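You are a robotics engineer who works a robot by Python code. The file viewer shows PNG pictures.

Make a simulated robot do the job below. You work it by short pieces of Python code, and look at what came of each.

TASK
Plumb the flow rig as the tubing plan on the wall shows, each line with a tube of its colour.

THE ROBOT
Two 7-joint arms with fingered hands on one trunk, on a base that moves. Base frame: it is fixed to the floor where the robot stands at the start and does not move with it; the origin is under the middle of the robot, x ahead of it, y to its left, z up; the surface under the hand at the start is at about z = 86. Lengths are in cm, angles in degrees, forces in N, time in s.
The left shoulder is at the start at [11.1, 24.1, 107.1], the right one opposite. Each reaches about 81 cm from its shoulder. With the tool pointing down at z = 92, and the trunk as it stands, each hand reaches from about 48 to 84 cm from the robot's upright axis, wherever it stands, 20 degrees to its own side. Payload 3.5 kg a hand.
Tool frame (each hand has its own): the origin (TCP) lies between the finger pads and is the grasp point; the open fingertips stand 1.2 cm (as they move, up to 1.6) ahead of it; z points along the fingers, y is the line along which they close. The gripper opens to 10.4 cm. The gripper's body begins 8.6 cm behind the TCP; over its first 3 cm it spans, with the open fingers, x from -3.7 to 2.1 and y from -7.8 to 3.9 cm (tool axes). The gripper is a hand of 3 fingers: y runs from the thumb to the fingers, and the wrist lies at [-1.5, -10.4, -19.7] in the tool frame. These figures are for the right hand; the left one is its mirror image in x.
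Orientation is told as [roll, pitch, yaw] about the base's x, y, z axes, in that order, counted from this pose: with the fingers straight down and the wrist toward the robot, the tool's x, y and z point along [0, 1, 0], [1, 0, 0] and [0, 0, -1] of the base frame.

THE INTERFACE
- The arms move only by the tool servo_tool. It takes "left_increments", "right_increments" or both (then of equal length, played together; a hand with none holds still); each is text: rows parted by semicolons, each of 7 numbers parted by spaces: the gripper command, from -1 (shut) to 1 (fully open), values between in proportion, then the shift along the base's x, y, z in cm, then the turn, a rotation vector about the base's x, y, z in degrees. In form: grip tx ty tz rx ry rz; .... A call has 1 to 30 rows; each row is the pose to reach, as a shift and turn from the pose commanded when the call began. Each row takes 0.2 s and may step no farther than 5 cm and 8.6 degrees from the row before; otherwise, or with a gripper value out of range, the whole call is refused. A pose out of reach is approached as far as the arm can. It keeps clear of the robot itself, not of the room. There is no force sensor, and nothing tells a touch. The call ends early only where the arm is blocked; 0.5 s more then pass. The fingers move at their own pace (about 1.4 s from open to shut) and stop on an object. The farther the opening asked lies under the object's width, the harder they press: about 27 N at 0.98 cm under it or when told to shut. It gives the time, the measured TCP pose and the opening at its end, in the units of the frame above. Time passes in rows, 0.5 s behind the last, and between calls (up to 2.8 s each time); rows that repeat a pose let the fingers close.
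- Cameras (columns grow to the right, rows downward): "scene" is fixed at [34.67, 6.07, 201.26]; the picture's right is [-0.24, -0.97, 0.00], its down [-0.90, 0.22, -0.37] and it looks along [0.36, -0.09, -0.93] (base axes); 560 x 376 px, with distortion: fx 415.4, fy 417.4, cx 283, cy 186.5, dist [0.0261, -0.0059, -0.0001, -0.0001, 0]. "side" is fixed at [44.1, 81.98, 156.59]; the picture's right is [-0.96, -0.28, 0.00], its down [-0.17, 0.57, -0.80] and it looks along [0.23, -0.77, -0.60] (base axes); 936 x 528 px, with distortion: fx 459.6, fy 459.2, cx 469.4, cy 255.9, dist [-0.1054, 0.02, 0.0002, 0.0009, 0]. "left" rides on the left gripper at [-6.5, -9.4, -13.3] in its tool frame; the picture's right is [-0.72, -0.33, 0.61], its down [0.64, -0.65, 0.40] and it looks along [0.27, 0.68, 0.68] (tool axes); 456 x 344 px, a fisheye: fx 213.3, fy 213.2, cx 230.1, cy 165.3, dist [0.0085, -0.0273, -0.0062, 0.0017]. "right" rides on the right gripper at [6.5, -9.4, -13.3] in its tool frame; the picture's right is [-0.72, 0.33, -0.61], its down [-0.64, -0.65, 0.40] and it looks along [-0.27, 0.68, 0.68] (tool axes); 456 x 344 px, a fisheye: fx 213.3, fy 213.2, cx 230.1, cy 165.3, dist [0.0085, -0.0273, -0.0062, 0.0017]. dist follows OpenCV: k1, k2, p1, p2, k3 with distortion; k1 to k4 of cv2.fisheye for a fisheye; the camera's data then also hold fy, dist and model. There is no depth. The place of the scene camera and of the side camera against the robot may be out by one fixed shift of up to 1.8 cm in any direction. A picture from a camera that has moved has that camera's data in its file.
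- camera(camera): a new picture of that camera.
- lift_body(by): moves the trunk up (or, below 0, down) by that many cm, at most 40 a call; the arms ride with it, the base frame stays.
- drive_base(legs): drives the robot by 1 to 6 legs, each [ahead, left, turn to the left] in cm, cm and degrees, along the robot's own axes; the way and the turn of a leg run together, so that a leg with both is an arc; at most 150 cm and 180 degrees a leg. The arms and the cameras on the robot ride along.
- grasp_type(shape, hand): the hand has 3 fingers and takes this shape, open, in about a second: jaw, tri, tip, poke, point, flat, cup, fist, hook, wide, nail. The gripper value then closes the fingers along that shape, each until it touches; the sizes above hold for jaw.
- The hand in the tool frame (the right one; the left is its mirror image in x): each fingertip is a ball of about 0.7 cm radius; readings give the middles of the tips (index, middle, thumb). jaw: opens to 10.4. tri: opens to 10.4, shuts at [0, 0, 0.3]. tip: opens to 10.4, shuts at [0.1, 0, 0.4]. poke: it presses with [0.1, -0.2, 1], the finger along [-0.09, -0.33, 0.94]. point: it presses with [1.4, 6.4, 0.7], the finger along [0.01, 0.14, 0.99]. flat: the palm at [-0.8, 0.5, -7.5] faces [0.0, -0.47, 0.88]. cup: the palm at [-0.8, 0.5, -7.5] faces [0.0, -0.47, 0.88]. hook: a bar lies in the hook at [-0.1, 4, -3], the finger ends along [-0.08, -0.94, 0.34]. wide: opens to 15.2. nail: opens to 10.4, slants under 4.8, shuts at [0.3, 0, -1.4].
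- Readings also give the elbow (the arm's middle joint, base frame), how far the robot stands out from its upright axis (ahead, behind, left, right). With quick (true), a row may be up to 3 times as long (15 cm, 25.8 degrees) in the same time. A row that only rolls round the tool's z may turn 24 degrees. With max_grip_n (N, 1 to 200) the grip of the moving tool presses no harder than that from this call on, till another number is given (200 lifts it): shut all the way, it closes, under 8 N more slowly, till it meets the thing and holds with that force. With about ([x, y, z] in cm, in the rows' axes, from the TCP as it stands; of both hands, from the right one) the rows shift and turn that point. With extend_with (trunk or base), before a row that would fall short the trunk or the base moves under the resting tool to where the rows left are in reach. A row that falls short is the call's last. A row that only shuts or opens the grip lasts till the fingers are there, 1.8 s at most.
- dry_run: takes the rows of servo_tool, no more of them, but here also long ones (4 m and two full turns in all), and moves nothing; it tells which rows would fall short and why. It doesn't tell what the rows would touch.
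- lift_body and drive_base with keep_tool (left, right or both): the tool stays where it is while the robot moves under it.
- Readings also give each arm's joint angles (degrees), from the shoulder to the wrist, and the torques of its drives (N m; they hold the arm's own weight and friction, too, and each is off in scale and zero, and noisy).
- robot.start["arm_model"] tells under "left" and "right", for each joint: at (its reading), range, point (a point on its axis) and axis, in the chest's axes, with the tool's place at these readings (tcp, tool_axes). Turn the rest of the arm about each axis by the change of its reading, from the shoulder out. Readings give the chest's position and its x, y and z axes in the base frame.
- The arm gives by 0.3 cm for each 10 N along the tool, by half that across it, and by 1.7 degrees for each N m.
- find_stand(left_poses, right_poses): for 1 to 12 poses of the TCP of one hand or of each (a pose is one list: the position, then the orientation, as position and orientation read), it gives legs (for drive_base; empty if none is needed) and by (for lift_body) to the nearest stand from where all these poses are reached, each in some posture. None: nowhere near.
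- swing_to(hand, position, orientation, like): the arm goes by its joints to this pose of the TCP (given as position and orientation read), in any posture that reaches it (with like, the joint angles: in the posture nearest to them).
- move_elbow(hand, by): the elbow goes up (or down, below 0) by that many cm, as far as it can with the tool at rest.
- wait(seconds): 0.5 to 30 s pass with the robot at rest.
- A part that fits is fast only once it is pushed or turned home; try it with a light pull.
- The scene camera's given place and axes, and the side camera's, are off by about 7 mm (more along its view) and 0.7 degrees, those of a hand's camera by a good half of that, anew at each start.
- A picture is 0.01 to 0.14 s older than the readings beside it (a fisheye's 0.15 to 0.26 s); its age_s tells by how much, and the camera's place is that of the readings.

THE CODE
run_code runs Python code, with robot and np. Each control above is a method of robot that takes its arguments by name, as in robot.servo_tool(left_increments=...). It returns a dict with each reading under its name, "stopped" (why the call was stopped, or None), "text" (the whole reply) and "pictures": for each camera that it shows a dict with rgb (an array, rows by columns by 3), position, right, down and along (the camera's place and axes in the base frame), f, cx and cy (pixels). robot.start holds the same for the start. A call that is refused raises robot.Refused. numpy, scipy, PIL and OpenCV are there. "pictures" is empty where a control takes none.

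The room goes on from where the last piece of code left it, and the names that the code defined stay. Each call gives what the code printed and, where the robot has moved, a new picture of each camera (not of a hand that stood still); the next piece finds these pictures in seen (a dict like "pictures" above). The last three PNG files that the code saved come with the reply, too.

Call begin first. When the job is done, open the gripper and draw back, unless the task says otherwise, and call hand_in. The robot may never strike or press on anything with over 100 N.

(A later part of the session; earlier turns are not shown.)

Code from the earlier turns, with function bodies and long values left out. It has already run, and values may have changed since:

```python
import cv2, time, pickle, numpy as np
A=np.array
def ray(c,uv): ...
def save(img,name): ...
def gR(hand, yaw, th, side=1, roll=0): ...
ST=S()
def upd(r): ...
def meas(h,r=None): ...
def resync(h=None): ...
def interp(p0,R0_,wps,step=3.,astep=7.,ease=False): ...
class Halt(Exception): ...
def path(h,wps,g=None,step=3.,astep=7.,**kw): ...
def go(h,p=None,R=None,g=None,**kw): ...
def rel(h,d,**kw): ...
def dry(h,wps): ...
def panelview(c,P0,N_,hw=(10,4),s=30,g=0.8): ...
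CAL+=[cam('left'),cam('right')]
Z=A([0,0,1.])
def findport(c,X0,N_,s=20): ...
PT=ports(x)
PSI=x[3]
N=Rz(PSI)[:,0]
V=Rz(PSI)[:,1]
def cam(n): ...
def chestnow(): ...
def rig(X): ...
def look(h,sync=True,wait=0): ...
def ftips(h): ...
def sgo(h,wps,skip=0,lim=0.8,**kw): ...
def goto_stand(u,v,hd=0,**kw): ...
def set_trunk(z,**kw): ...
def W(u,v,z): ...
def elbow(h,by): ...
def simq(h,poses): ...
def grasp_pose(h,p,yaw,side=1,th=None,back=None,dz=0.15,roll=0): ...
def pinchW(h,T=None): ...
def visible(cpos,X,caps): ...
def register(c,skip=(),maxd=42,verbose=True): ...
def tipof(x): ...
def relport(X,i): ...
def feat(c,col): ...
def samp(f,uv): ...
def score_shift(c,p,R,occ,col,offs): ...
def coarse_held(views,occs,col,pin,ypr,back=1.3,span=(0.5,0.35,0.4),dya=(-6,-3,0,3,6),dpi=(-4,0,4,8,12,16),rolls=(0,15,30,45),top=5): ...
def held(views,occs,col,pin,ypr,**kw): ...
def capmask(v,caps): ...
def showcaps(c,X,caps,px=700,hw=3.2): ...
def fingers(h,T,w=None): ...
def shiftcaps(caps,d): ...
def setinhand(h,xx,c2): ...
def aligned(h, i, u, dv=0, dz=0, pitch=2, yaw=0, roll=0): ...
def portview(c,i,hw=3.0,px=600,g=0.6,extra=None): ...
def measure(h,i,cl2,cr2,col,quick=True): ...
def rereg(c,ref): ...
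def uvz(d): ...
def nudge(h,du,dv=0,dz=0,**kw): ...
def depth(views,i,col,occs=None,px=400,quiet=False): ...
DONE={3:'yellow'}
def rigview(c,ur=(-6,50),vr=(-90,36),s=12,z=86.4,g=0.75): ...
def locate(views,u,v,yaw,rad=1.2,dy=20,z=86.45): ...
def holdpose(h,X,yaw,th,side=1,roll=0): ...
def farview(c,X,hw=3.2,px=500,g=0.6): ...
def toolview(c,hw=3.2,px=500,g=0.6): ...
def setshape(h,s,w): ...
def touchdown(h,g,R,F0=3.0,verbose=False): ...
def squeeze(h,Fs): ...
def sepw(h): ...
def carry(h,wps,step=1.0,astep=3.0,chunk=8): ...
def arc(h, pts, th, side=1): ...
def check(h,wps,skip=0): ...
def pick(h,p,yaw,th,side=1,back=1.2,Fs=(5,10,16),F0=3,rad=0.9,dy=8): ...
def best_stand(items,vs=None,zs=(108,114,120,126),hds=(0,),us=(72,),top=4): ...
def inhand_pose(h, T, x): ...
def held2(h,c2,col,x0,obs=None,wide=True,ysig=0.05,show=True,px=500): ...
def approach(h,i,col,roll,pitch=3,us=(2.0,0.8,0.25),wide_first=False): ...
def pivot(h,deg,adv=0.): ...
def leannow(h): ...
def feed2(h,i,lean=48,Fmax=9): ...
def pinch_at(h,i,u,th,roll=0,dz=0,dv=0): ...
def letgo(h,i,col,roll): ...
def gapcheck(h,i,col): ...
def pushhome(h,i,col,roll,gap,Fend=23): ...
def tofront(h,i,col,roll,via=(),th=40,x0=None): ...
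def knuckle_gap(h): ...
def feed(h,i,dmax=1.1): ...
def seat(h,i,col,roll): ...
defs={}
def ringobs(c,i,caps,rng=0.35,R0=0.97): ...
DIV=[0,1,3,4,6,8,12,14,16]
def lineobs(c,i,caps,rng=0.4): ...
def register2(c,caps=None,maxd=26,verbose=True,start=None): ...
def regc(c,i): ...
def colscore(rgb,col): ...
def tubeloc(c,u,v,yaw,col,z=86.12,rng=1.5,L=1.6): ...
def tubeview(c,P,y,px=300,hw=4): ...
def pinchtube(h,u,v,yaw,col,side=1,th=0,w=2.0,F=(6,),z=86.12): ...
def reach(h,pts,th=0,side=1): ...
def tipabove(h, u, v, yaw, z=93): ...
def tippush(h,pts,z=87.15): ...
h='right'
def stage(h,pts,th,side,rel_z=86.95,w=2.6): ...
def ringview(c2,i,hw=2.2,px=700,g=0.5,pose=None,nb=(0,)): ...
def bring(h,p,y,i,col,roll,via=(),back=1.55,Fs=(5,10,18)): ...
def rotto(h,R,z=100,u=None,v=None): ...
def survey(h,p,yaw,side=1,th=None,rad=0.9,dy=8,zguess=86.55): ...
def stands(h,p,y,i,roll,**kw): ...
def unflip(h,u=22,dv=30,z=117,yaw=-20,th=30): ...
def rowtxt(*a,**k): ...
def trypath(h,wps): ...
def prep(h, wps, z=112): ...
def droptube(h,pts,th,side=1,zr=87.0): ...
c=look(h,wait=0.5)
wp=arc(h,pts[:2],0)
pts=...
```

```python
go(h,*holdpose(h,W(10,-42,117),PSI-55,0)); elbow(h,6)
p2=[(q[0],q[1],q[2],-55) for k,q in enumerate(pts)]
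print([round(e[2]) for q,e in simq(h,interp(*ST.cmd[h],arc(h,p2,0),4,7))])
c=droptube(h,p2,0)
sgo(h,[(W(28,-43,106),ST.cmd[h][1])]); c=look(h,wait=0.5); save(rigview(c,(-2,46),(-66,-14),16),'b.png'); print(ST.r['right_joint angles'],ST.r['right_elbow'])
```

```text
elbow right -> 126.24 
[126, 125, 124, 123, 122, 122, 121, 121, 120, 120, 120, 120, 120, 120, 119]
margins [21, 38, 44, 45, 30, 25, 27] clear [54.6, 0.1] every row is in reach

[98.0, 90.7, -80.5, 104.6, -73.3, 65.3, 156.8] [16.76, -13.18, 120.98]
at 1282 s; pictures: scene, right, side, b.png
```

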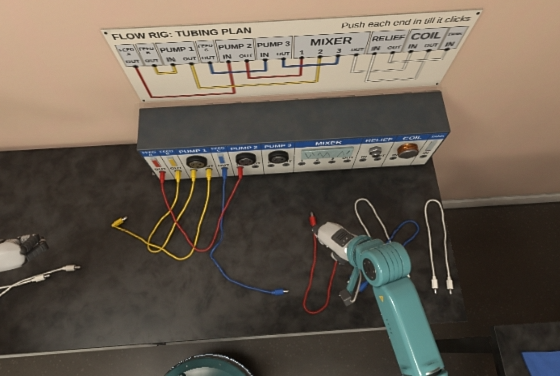

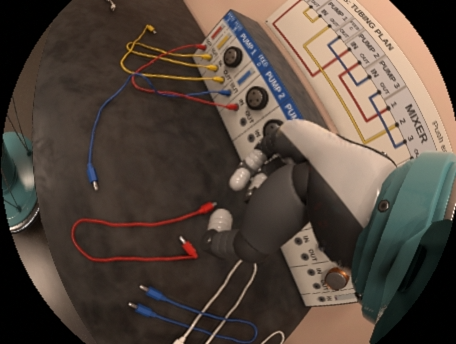

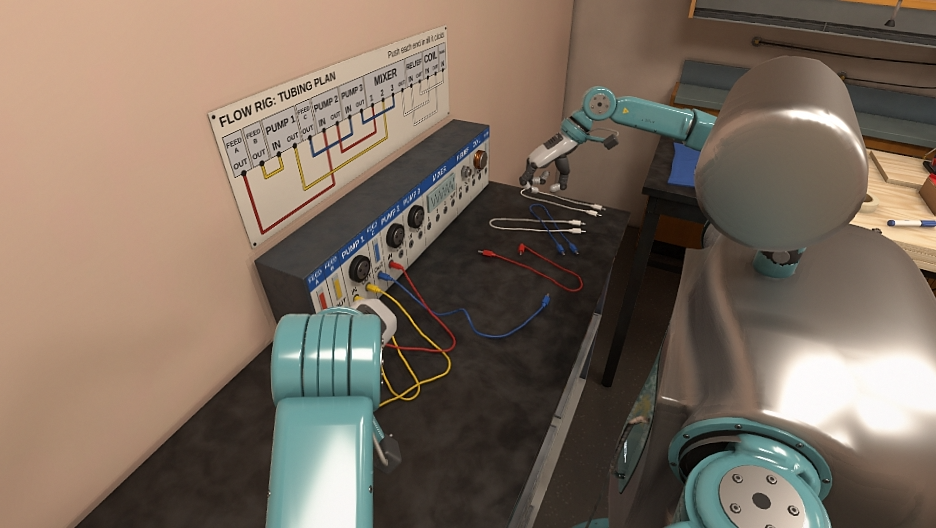

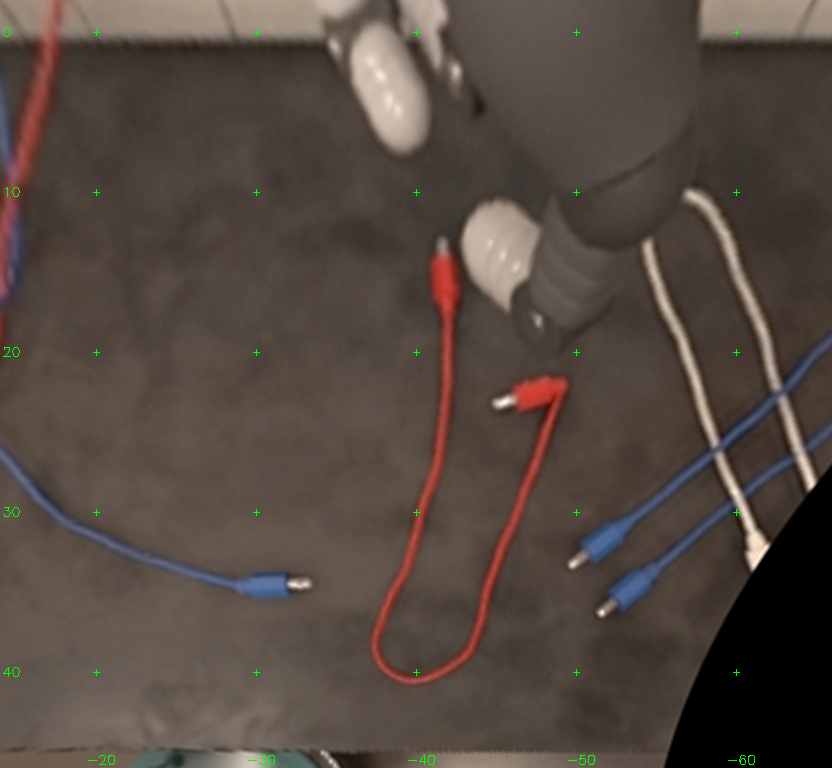

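```python
src='''
def bring(h,p,y,i,col,roll,via=(),back=1.55,Fs=(5,10,18)):
    setshape(h,'nail',2.4); g,R=grasp_pose(h,p,y,1,42,back)
    wps=[(g+11*Z,R),(g,R)]+list(via)+[holdpose(h,PT[i]-7.5*N,PSI,40,1,roll),holdpose(h,PT[i]-2.5*N,PSI,32,1,roll),holdpose(h,PT[i]-2.5*N,PSI,46,1,roll)]
    if not trypath(h,wps[:1]): wps[0]=(g+6*Z,R)
    if not prep(h,wps): raise Halt()
    p0,Rn=ST.cmd[h]; sgo(h,[(A([p0[0],p0[1],max(p0[2],wps[0][0][2])]),Rn),wps[0]])
    pp,yy,ims=pick(h,p,y,42,1,back=back,Fs=Fs); rel(h,[0,0,3],step=0.6)
    save(np.hstack(ims),'b.png')
    ims=tofront(h,i,col,roll,via=via); save(np.hstack(ims),'a.png')
    ims+=approach(h,i,col,roll,pitch=3)
    c2=ST.c2; ims.append(ringview(c2,i,px=400,pose=inhand_pose(h,(c2['T'][0]+c2['shift'],c2['T'][1]),ST.xh)))
    save(np.hstack(ims),'a.png'); print('knuckle %.2f lean %.0f'%(knuckle_gap(h),leannow(h)),ST.r[h+'_joint angles'])
'''
open('lib45.py','w').write(src); exec(src)
p,y=locate([c],14,-41.7,3)
b=stands(h,p,y,6,9,vs=range(-30,15,5),zs=(114,120,126),us=(72,77),top=4)
bring(h,p,y,6,'red',9,via=[holdpose(h,W(12,-35,91),PSI,41,1,4)])
```

```text
plug [ 14.46 -41.71] 4.3 [6.11, 58.7, 65.6]
now [40, -3, 28, 48]
[(43, 72, -10, 0, 114), (40, 72, -15, 0, 114), (39, 72, -5, 0, 114), (36, 72, -20, 0, 114)]
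survey [66.76 -8.93 86.65 -4.74 -0.91] moved [0.02 0.06 0.1 ] inl 129 192
touch dz -0.20 at [0.02 0.1  0.11] F [ 0.04 -0.34  3.04] w 2.54 idx [ 0.26  2.01 -1.4 ] th [ 0.23 -2.01 -1.52]
squeezed (5, 10, 18) w 0.94 idx [ 0.26  1.2  -1.45] th [ 0.17 -1.33 -1.45]
margins [52, 48] clear [44.4, 2.0] every row is in reach

inhand [ 1.41 -0.21 -0.08  1.14 32.89 17.8 ] scores [14.1 13.8 13.4 13.  11.8] inl 34 39 tip(tool) [-2.15 -0.15  0.2 ] sd [0.11 0.07 0.1 ]
w 0.81 idx [ 0.29  1.06 -1.34] th [ 0.29 -1.43 -1.56] tip [ 4.77 -0.12  0.68] ports 4
 u 2.0 tip [ 2.17 -0.17 -0.1 ] ports 4 shift [-0.18 -0.17  0.11] x [ 1.35 -0.21 -0.12 -0.22 33.06 19.62]
 u 0.8 tip [ 0.67  0.04 -0.03] ports 4 shift [-0.16 -0.16  0.07] x [ 1.4  -0.22 -0.1   0.53 32.83 22.55]
 u 0.25 tip [ 0.12  0.   -0.1 ] ports 5 shift [-0.15 -0.19  0.05] x [ 1.46 -0.22 -0.11  1.3  33.36 25.96]
  fix tip [ 0.29 -0.04  0.06] ports 5
  fix tip [ 0.19  0.   -0.05] ports 5
knuckle 1.21 lean 36 [81.1, 32.0, -85.5, 35.4, -36.4, 51.8, 55.5]
at 1312 s; pictures: scene, right, side, b.png, a.png
```

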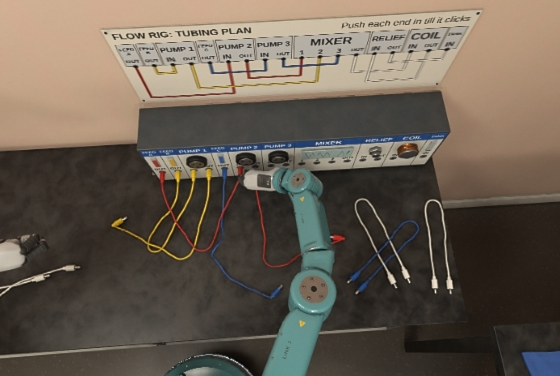

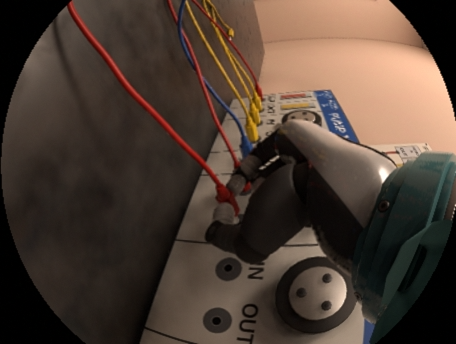

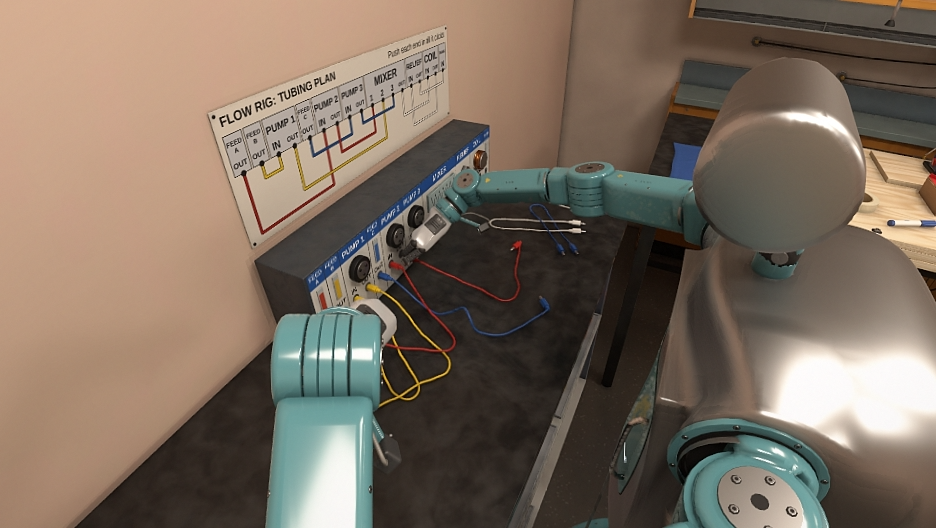

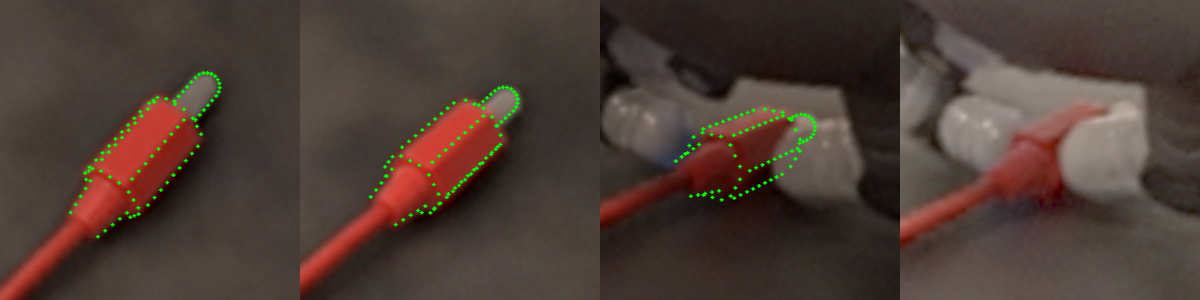

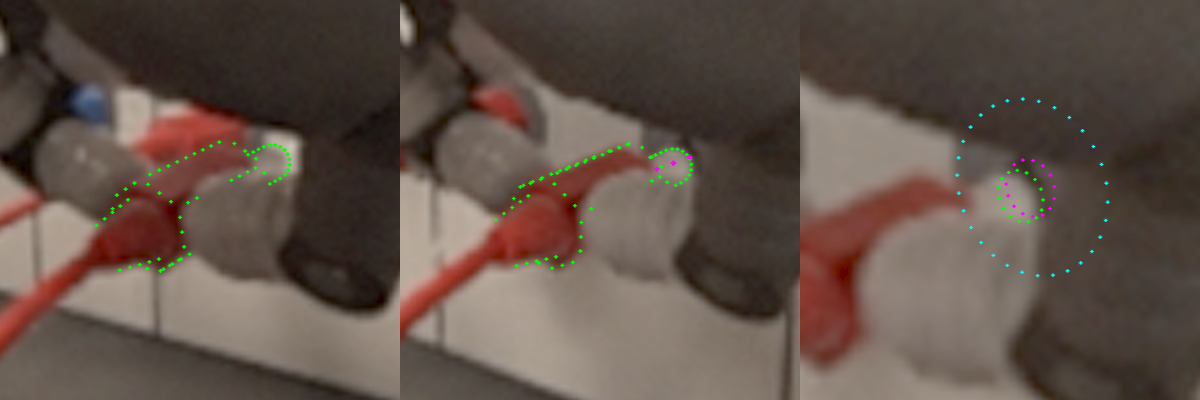

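```python
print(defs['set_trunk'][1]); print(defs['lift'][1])
nudge(h,-4,step=0.8)
keep=ST.cmd[h]
r=upd(robot.lift_body(by=-5.0,keep_tool='right')); print(r['stopped'],meas(h)[0]-keep[0],r['right_joint angles'],r['right_elbow'],chestnow()[0]); resync()
c=look(h,wait=0.5); c2=regc(c,6); xm,tp,ims=held2(h,c2,'red',ST.xh,wide=False,px=400)
ims=approach(h,6,'red',9,pitch=3)
c2=ST.c2; ims.append(ringview(c2,6,px=400,pose=inhand_pose(h,(c2['T'][0]+c2['shift'],c2['T'][1]),ST.xh))); save(np.hstack(ims),'b.png')
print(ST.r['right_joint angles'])
g=seat(h,6,'red',9); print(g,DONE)
```

```text
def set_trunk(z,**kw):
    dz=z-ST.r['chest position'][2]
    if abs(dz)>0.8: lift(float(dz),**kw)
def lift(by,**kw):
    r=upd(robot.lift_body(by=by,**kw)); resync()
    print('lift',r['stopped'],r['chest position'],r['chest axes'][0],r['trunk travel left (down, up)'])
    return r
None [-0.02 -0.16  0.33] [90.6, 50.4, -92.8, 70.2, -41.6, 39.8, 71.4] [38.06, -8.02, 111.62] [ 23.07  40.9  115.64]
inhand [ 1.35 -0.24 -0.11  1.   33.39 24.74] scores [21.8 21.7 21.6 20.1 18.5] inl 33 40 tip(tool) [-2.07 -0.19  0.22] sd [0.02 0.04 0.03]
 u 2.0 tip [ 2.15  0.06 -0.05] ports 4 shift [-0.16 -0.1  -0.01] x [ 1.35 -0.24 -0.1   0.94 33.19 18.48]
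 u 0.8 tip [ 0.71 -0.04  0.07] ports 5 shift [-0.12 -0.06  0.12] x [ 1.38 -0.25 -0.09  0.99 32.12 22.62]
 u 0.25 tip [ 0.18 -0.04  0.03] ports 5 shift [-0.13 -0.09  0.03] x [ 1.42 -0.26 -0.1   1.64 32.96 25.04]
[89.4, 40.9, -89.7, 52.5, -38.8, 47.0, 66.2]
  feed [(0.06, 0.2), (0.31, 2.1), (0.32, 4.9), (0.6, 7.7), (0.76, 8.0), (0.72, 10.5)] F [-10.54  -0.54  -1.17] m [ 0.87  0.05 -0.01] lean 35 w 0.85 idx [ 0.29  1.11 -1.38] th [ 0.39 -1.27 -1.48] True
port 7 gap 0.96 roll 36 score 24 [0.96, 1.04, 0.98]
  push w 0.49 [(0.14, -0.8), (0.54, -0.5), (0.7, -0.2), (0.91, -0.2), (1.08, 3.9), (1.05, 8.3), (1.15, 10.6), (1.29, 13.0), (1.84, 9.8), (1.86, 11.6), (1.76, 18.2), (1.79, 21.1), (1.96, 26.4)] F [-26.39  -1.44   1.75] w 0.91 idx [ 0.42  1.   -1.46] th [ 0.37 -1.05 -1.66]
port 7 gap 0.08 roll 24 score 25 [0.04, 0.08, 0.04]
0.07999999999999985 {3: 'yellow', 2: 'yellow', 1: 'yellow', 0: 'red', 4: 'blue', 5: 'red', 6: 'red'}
at 1355 s; pictures: scene, right, left, side, b.png, a.png
```

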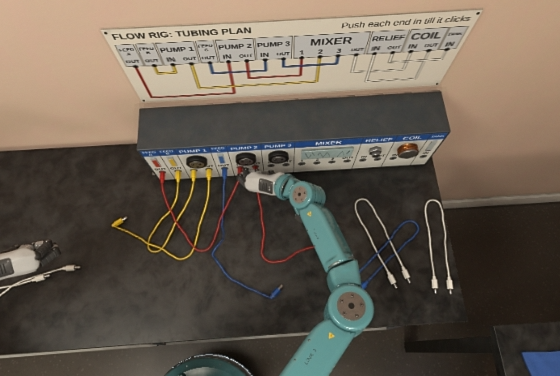

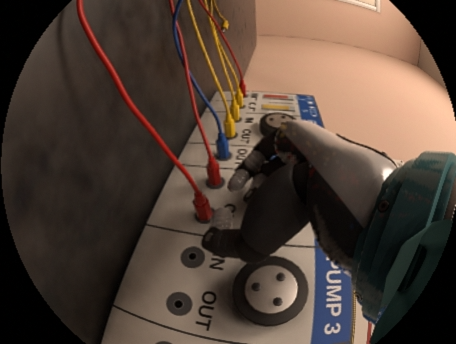

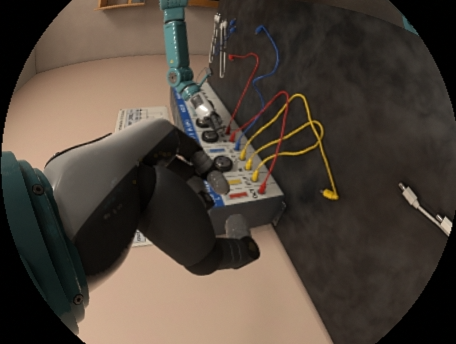

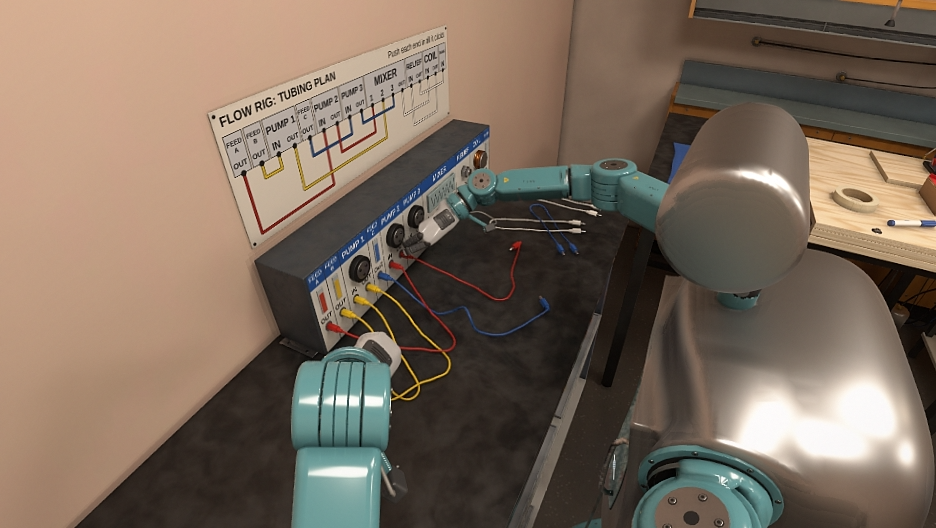

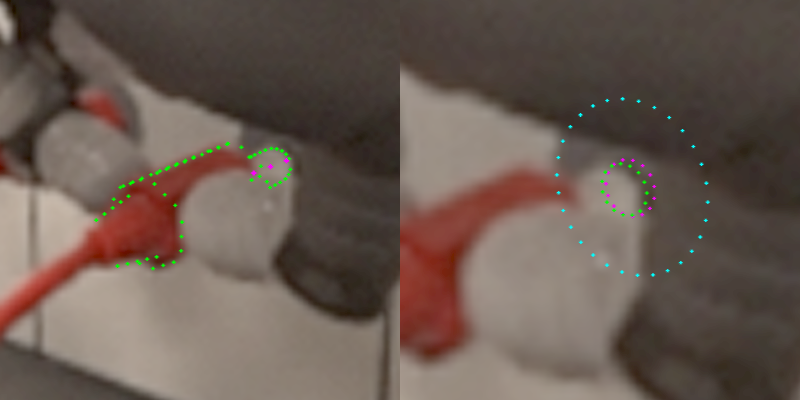

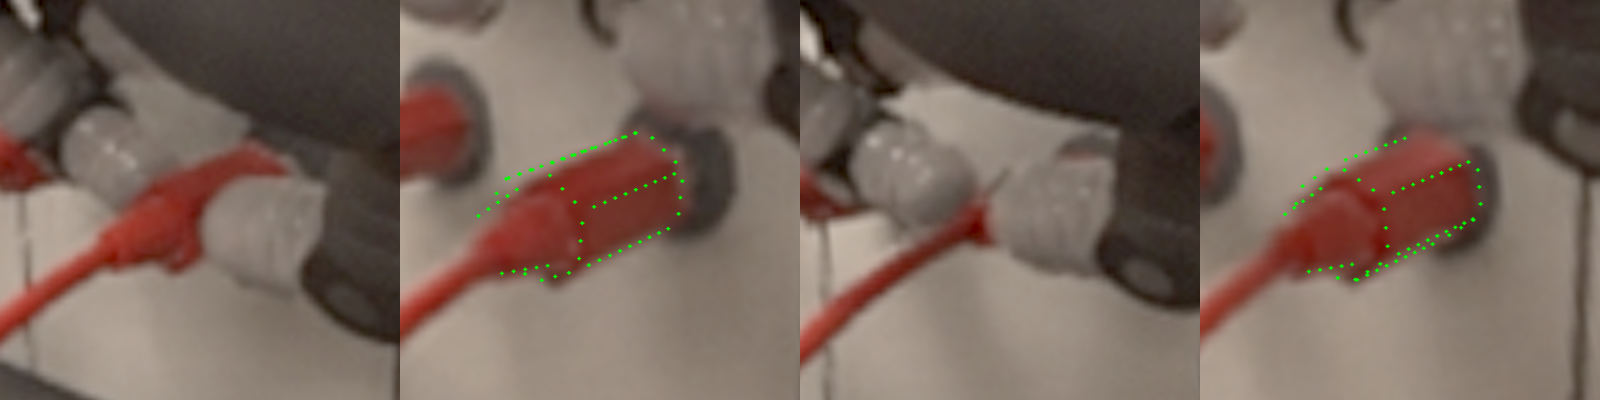

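```python
nudge(h,-6,0,5); sgo(h,[(W(14,-40,104),gR(h,PSI-10,30))])
scn=cam('scene'); c=look(h,wait=0.5); save(rigview(c,(-2,46),(-66,-4),14),'a.png')
p,y=locate([c],33,-30.7,-45,rad=1.5,dy=25)
b=stands(h,p,y,7,9,vs=range(-35,15,5),zs=(110,114,120),us=(72,77,82),top=6); print(ST.r['right_joint angles'])
```

```text
plug [ 33.85 -30.76] -48.7 [5.25, 51.3, 73.0]
now [-6, 16, 36, -13]
[(6, 77, -25, 0, 114), (4, 77, -20, 0, 114)]
[114.9, 70.7, -97.8, 82.2, -57.0, 60.0, 94.8]
at 1358 s; pictures: scene, right, side, a.png
```

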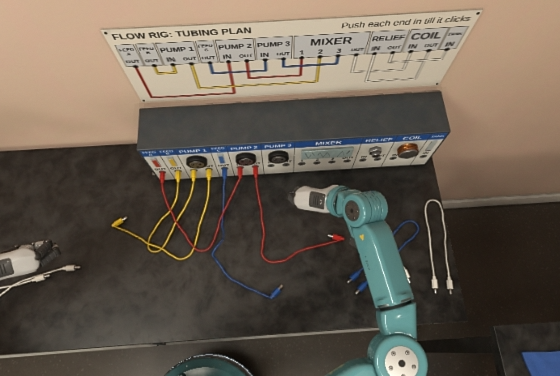

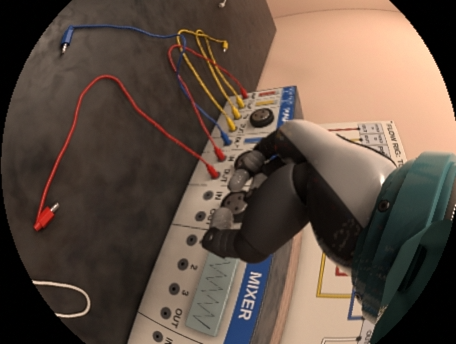

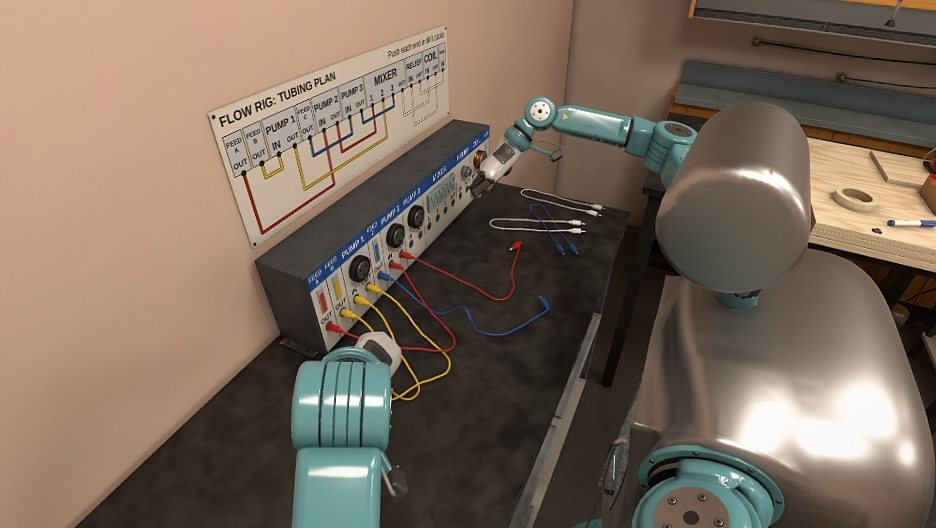

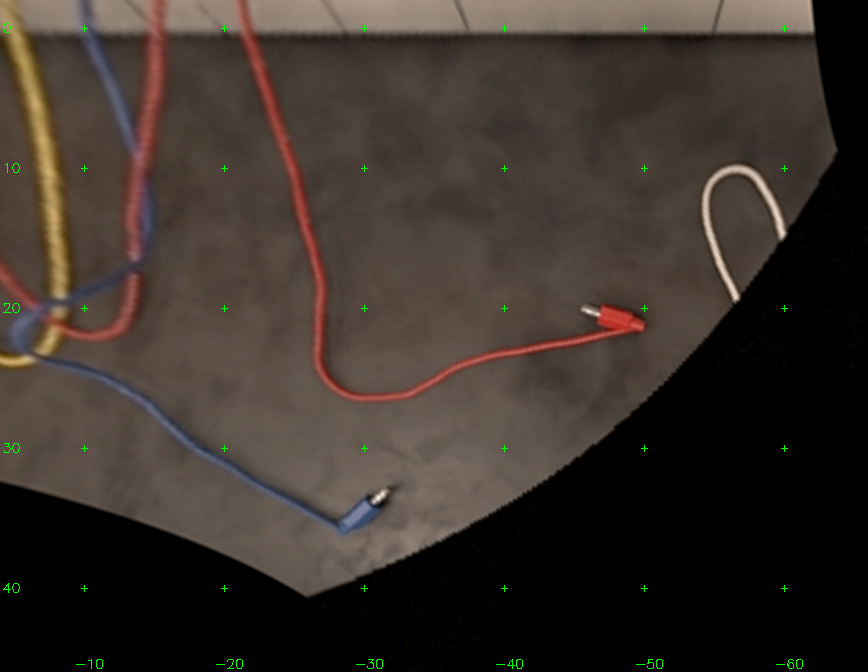

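```python
goto_stand(72,-8)
src='''
def move_plug(h,p,y,pts,th=0,side=1,back=1.1,Fs=(5,10,14)):
    setshape(h,'nail',2.4); g,R=grasp_pose(h,p,y,side,th,back)
    wps=[(g+11*Z,R),(g,R)]+arc(h,pts,th,side)
    if not trypath(h,wps[:1]): wps[0]=(g+6*Z,R)
    if not prep(h,wps): raise Halt()
    p0,Rn=ST.cmd[h]; sgo(h,[(A([p0[0],p0[1],max(p0[2],wps[0][0][2])]),Rn),wps[0]])
    pp,yy,ims=pick(h,p,y,th,side,back=back,Fs=Fs); rel(h,Z*1.8,step=0.6); save(np.hstack(ims),'a.png')
    c,im2=stage(h,pts,th,side); save(np.hstack(ims+im2),'a.png'); return c
'''
open('lib46.py','w').write(src); exec(src)
c=move_plug(h,p,y,[(30,-33,89,-40),(22,-36,89,-15),(15,-36,88.3,5)],th=10)
save(rigview(c,(-2,46),(-60,-4),14),'b.png')
```

```text
drive None [ 17.16  41.61 -10.2 ] -> [15.88, 34.12, -10.2]
stand [71.79 -7.69] -0.6079361201511286
prep: right hand would fall short: row 2, 3 (row 2: joint 4, 7 at its end (1 is at the shoulder); short by 2.6 cm and 4.0 degrees; another posture of the arm reaches 
swing margin (np.float64(-4.183222546455568), array([ 86.64,  51.93, -37.49, 121.6 ,  81.9 , -99.18,  16.03]))
None [94.8, 57.1, -48.6, 121.7, 85.4, -91.5, 16.9] [33.28, -17.89, 115.85]
Traceback (most recent call last):
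  File "code147", line 13, in <module>
    c=move_plug(h,p,y,[(30,-33,89,-40),(22,-36,89,-15),(15,-36,88.3,5)],th=10)
Halt
at 1365 s; pictures: scene, right, left, side
```

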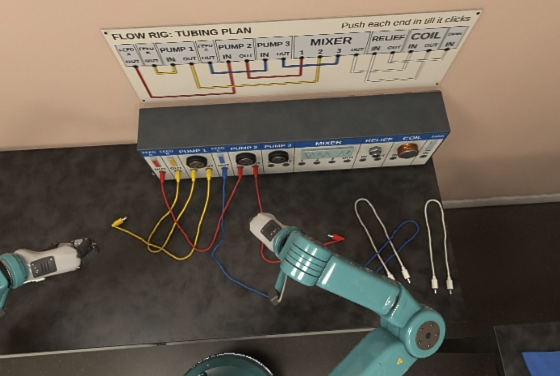

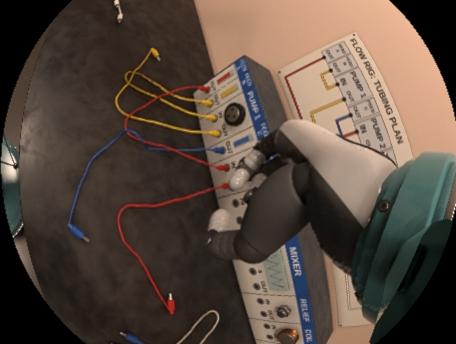

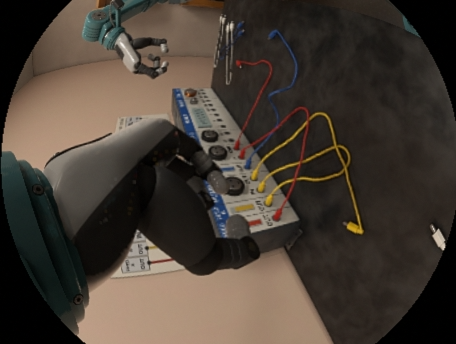

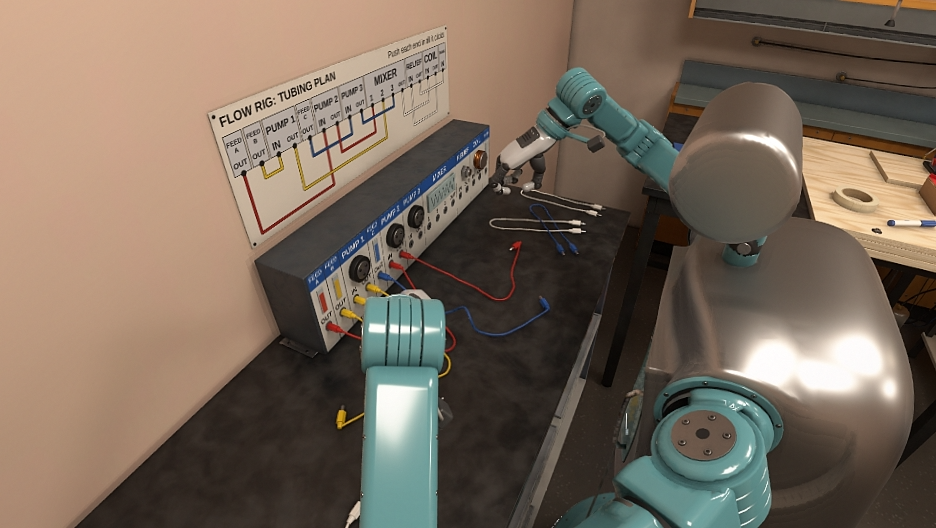

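```python
g,R=grasp_pose(h,p,y,1,42,1.55); mid=holdpose(h,W(20,-32,91),PSI-15,41,1,3)
print(best_stand([(h,g,R),(h,g+8*Z,R),(h,*mid)],vs=range(-25,5,5),zs=(114,120),us=(78,82,86),top=8))
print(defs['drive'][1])
```

```text
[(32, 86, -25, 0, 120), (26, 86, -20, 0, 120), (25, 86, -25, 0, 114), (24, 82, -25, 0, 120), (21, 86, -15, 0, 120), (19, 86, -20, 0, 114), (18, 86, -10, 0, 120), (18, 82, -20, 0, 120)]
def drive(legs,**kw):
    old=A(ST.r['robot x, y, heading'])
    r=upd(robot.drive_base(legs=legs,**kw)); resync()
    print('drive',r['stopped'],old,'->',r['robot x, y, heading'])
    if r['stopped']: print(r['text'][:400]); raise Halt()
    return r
at 1365 s; pictures: none, as the robot has not moved
```

```python
goto_stand(84,-19); set_trunk(118)
setshape(h,'nail',2.4)
wps=[(g+10*Z,R),(g,R),mid]
assert prep(h,wps)
p0,Rn=ST.cmd[h]; sgo(h,[wps[0]])
pp,yy,ims=pick(h,p,y,42,1,back=1.55,Fs=(5,10,18)); rel(h,[0,0,3],step=0.6); save(np.hstack(ims),'b.png')
wp=[holdpose(h,W(28,-33,91),PSI-30,42,1,0),holdpose(h,W(19,-33,91.5),PSI-10,41,1,4)]
assert check(h,wp); print(carry(h,wp))
keep=ST.cmd[h]; goto_stand(72,-12,keep_tool='right'); print(meas(h)[0]-keep[0],ftips(h),ST.r['right_joint angles'],ST.r['right_elbow'])
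c=look(h,wait=0.5); save(toolview(c,3,400,0.55),'a.png')
```

```text
drive None [ 15.87  34.08 -10.2 ] -> [1.93, 24.91, -10.2]
stand [ 84.01 -19.09] -0.6079361201511286
lift None [7.36, 24.03, 117.89] [0.9728, -0.1762, -0.1505] [-27.4, 48.0]
survey [ 49.67   4.87  86.46 -56.99   2.22] moved [ 0.22 -0.17 -0.09] inl 155 180
touch dz -0.00 at [-0.13  0.04  0.31] F [-0.28 -0.45  3.48] w 2.44 idx [ 0.26  1.84 -1.42] th [ 0.15 -2.02 -1.46]
squeezed (5, 10, 18) w 0.79 idx [ 1.02  0.82 -1.51] th [ 0.21 -1.22 -1.58]
margins [31, 60] clear [24.8, 2.0] every row is in reach

True
drive None [  1.88  24.88 -10.2 ] -> [14.99, 30.01, -10.3]
stand [ 71.99 -11.89] -0.70793612015113
[-0.23  0.16  0.01] w 0.81 idx [ 0.37  1.03 -1.42] th [ 0.22 -1.34 -1.56] [79.9, 64.9, -91.6, 115.7, 50.9, -23.0, -24.0] [27.81, -22.94, 112.76]
at 1395 s; pictures: scene, right, left, side, b.png, a.png
```

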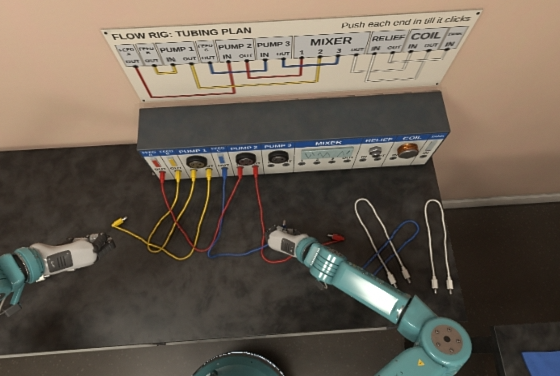

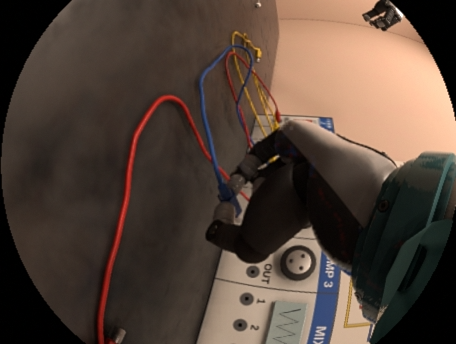

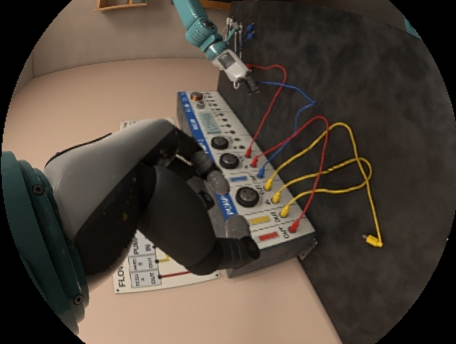

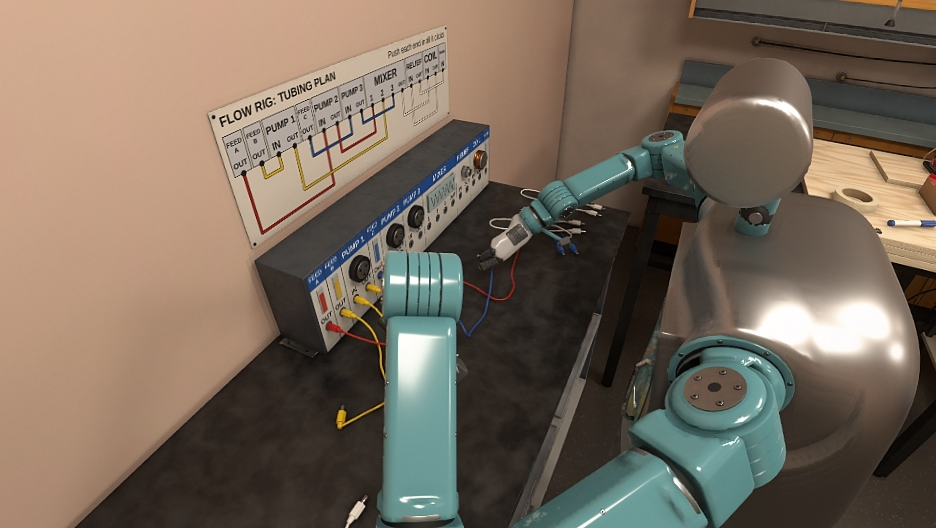

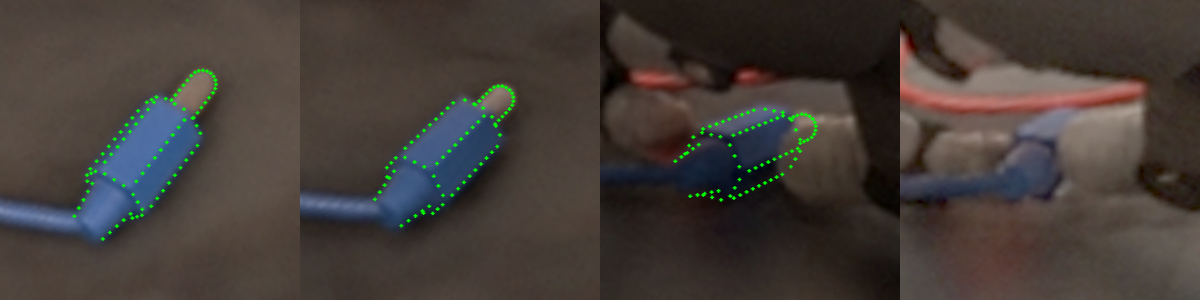

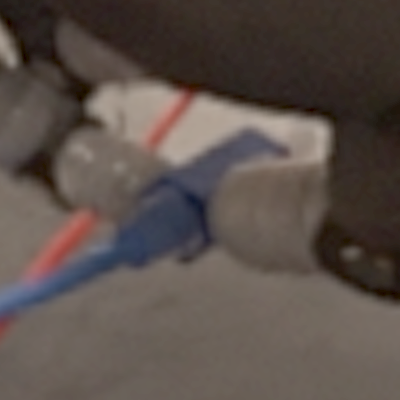

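```python
src='''
def lineup(h,i,col,roll,via=()):
    ims=tofront(h,i,col,roll,via=via); save(np.hstack(ims),'a.png')
    ims+=approach(h,i,col,roll,pitch=3)
    c2=ST.c2; ims.append(ringview(c2,i,px=400,pose=inhand_pose(h,(c2['T'][0]+c2['shift'],c2['T'][1]),ST.xh)))
    save(np.hstack(ims),'b.png'); print('knuckle %.2f lean %.0f'%(knuckle_gap(h),leannow(h)),ST.r[h+'_joint angles'])
'''
open('lib47.py','w').write(src); exec(src)
lineup(h,7,'blue',9)
```

```text
margins [53] clear [35.5, 3.5] every row is in reach

inhand [ 1.37 -0.19  0.01 -0.36 34.5  26.26] scores [14.5 14.4 13.5 12.1 11.6] inl 34 45 tip(tool) [-2.12 -0.21  0.17] sd [0.02 0.03 0.02]
w 0.80 idx [ 0.37  1.03 -1.42] th [ 0.32 -1.28 -1.71] tip [ 4.14 -0.17  0.31] ports 3
 u 2.0 tip [2.   0.06 0.  ] ports 3 shift [ 0.42  0.11 -0.15] x [ 1.35 -0.19  0.03 -0.13 33.99 24.5 ]
 u 0.8 tip [ 0.86 -0.01 -0.09] ports 3 shift [ 0.37  0.02 -0.1 ] x [ 1.39 -0.18  0.03 -0.39 34.12 22.21]
 u 0.25 tip [0.22 0.01 0.02] ports 3 shift [ 0.34  0.04 -0.06] x [ 1.44 -0.18  0.03  0.87 34.26 27.2 ]
knuckle 1.28 lean 37 [81.2, 35.0, -80.2, 57.5, 125.8, -40.4, -104.8]
at 1403 s; pictures: scene, right, side, a.png, b.png
```

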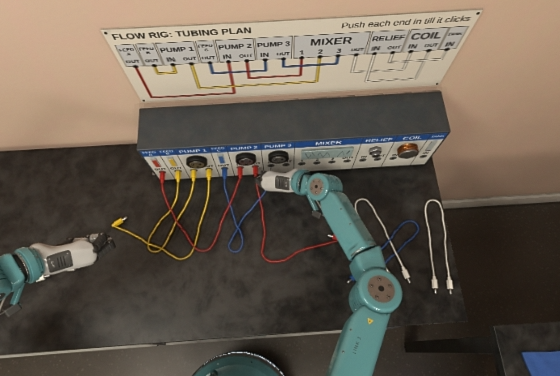

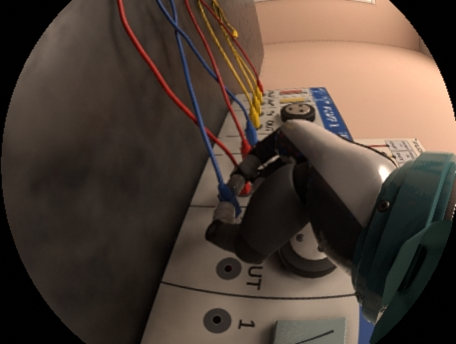

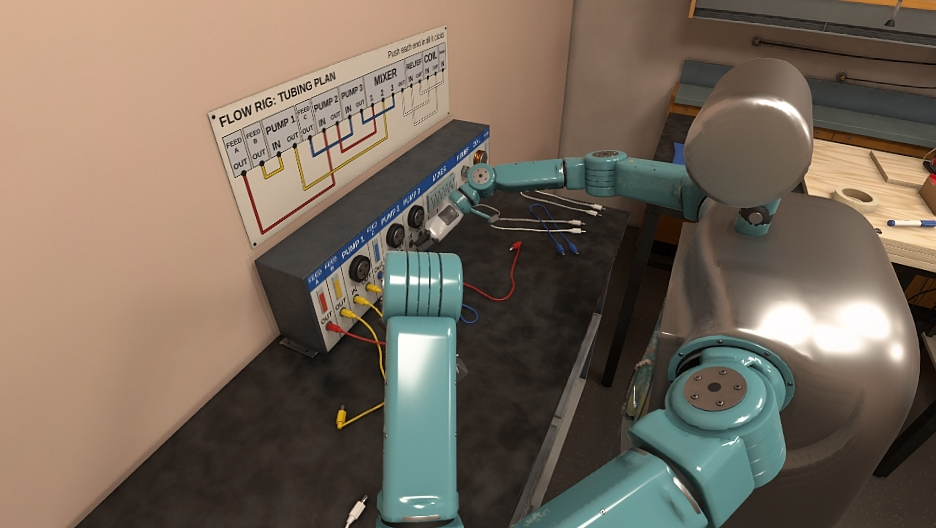

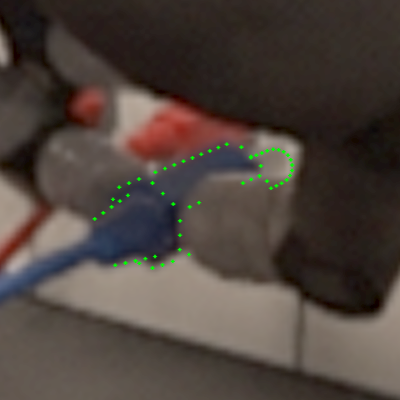

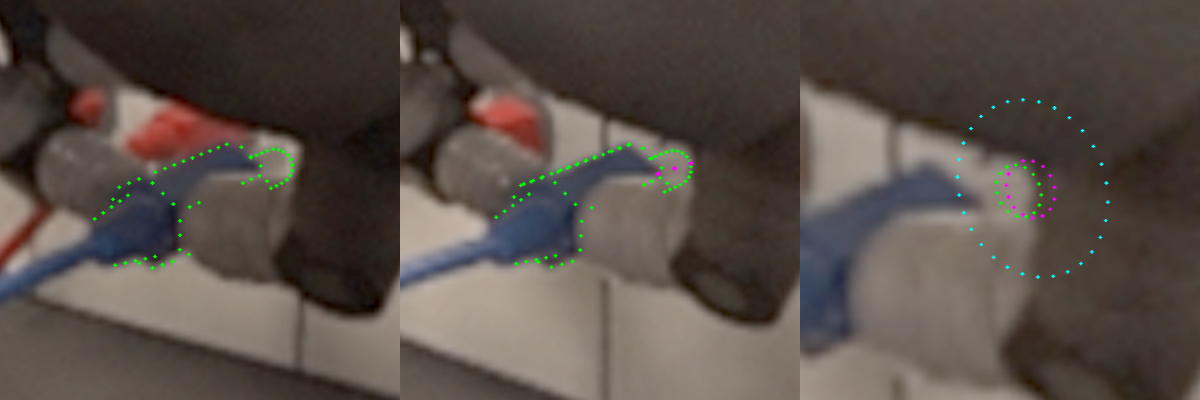

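```python
src='''
def panelcheck(c2,i,s=45,hw=(13,6)):
    P0=PT[min(i+1,17)]+1*Z; im=panelview(c2,P0,N,hw,s,0.6).copy()
    for k in range(18):
        d=PT[k]-P0; x=(hw[0]-d@V)*s; y=(hw[1]-d[2])*s
        cv2.circle(im,(int(x*8),int(y*8)),int(1.02*s*8),(0,255,0),1,cv2.LINE_AA,3); cv2.drawMarker(im,(int(x),int(y)),(0,255,0),cv2.MARKER_CROSS,8,1)
        if k in DIV:
            for yy in range(0,im.shape[0],20): cv2.circle(im,(int((x+2.2*s)*8),yy*8),10,(0,255,0),-1,cv2.LINE_AA,3)
    return im
'''
open('lib48.py','w').write(src); exec(src)
c=look(h,sync=False); c1=register(c,skip=DONE); c3=register2(c,start=c1.get('shift',None)); c2=regc(c,7)
save(np.vstack([panelcheck(c2,7),panelcheck(c,7)]),'a.png')
```

```text
register right [10] shift uvz [-0.01  0.01  0.05] rot [-0.  0. -0.] rms 0.0
register2 rings {9: 35, 10: 36} lines {9: (15, 0.01)} shift uvz [ 0.35  0.04 -0.06] rot [-0.    0.01 -0.  ] R 1.018 rms 0.013
at 1403 s; pictures: a.png
```

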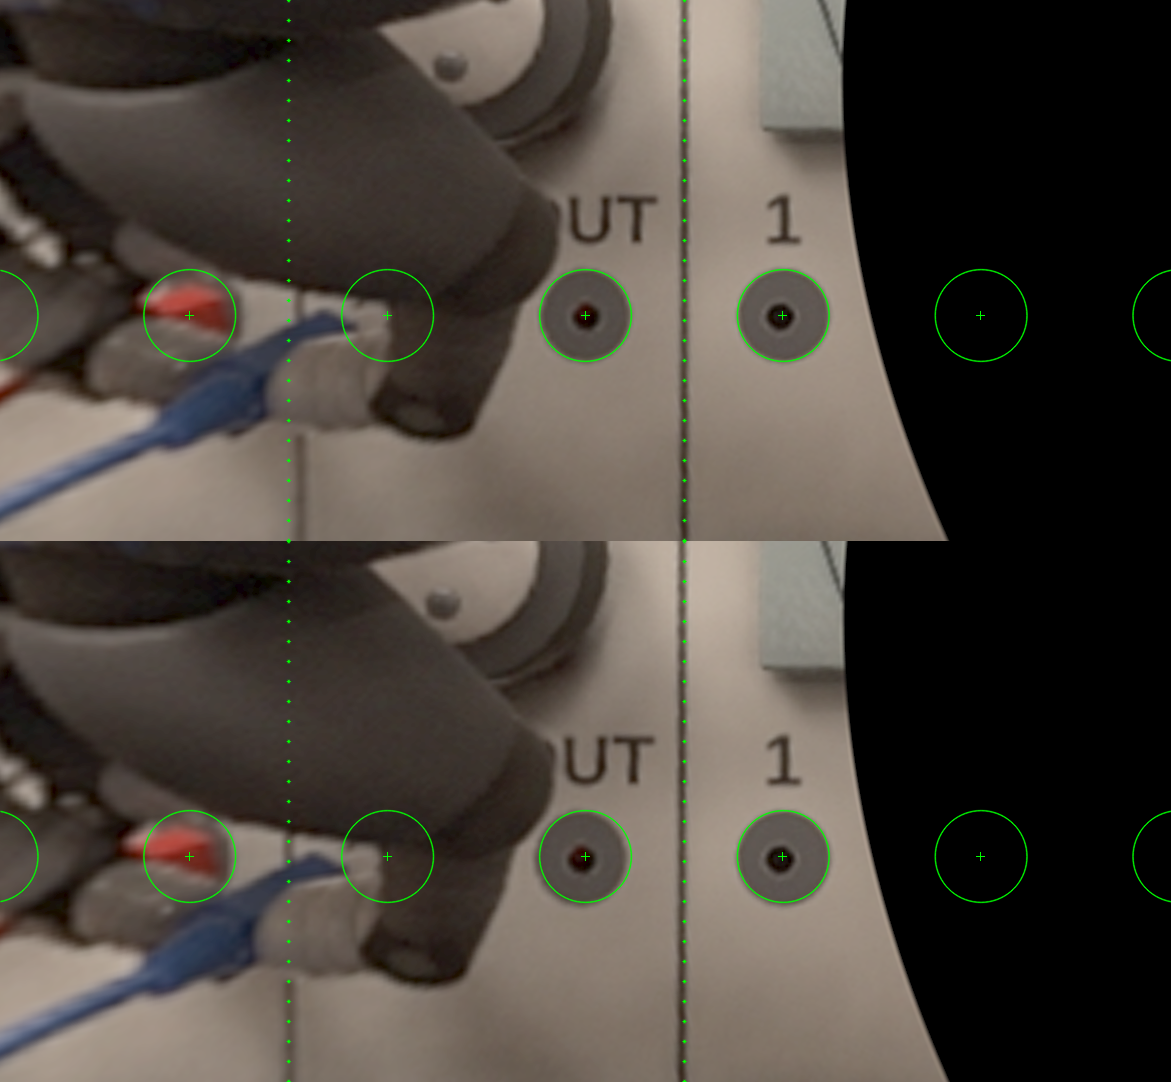

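```python
nudge(h,-2.5,step=0.8)
rows=[]
for k,cc in enumerate(CAL):
    c1=register(cc,verbose=False)
    if c1['nport']<4: continue
    out=[]
    for i in range(18):
        if np.linalg.norm(c1['position']-PT[i])>36: continue
        u=findport(c1,PT[i],N)
        if u is None: continue
        r=ray(c1,u); P=c1['position']+r*((PT[i]-c1['position'])@N)/(r@N); d=P-PT[i]
        rows.append((i,d@V,d[2],(r@V)/(r@N),r[2]/(r@N))); out.append('%d:%.2f'%(i+1,d@V))
    print(k,np.round(rig(cc['position'])),' '.join(out))
rows=A(rows)
for i in range(18):
    q=rows[rows[:,0]==i]
    if len(q): print(i+1,len(q),'dv %.2f sd %.2f dz %.2f sd %.2f'%(q[:,1].mean(),q[:,1].std(),q[:,2].mean(),q[:,2].std()))
```

```text
1 [ 32. -59. 118.] 
2 [ 26. -25. 118.] 
3 [ 26. -68. 118.] 
4 [ 19.  -9. 103.] 3:-0.02 4:0.06 5:-0.01 9:0.04
5 [ 19. -55. 103.] 8:-0.14 12:-0.01 13:0.06 14:-0.03
6 [ 23. -64. 102.] 10:-0.07 11:-0.01 12:0.01 13:0.07 14:-0.07 15:0.04 16:-0.07 17:0.06
7 [ 25. -66. 103.] 11:-0.05 12:-0.00 13:0.03 17:0.01 18:-0.00
8 [ 26. -62. 106.] 16:-0.05 17:0.05 18:0.01
9 [ 27. -47. 108.] 9:0.06 10:-0.06 15:0.05
13 [ 32. -68. 112.] 
14 [ 23.  -9. 102.] 2:0.02 3:-0.05 4:0.06 5:-0.01 6:-0.03 7:0.06 8:-0.06 9:0.07
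15 [ 24.  -7. 104.] 1:0.01 2:-0.00 5:0.00 6:-0.07 7:0.04 8:-0.05
16 [ 25. -11. 106.] 1:0.03 2:0.02 3:-0.05 8:-0.02
17 [ 27. -26. 109.] 3:-0.02 8:-0.04 9:0.08 10:-0.06 11:-0.03
21 [ 32.  -5. 113.] 
1 2 dv 0.02 sd 0.01 dz 0.00 sd 0.00
2 3 dv 0.01 sd 0.01 dz -0.00 sd 0.00
3 4 dv -0.03 sd 0.02 dz 0.00 sd 0.01
4 2 dv 0.06 sd 0.00 dz 0.00 sd 0.00
5 3 dv -0.01 sd 0.01 dz -0.01 sd 0.01
6 2 dv -0.05 sd 0.02 dz -0.00 sd 0.00
7 2 dv 0.05 sd 0.01 dz 0.01 sd 0.01
8 5 dv -0.06 sd 0.04 dz -0.00 sd 0.01
9 4 dv 0.06 sd 0.02 dz 0.00 sd 0.01
10 3 dv -0.07 sd 0.01 dz 0.00 sd 0.01
11 3 dv -0.03 sd 0.01 dz -0.00 sd 0.01
12 3 dv -0.00 sd 0.01 dz -0.00 sd 0.00
13 3 dv 0.05 sd 0.02 dz -0.01 sd 0.01
14 2 dv -0.05 sd 0.02 dz -0.01 sd 0.00
15 2 dv 0.05 sd 0.01 dz -0.00 sd 0.00
16 2 dv -0.06 sd 0.01 dz -0.00 sd 0.00
17 3 dv 0.04 sd 0.02 dz 0.02 sd 0.01
18 2 dv 0.00 sd 0.01 dz -0.02 sd 0.00
at 1405 s; pictures: scene, right, side
```

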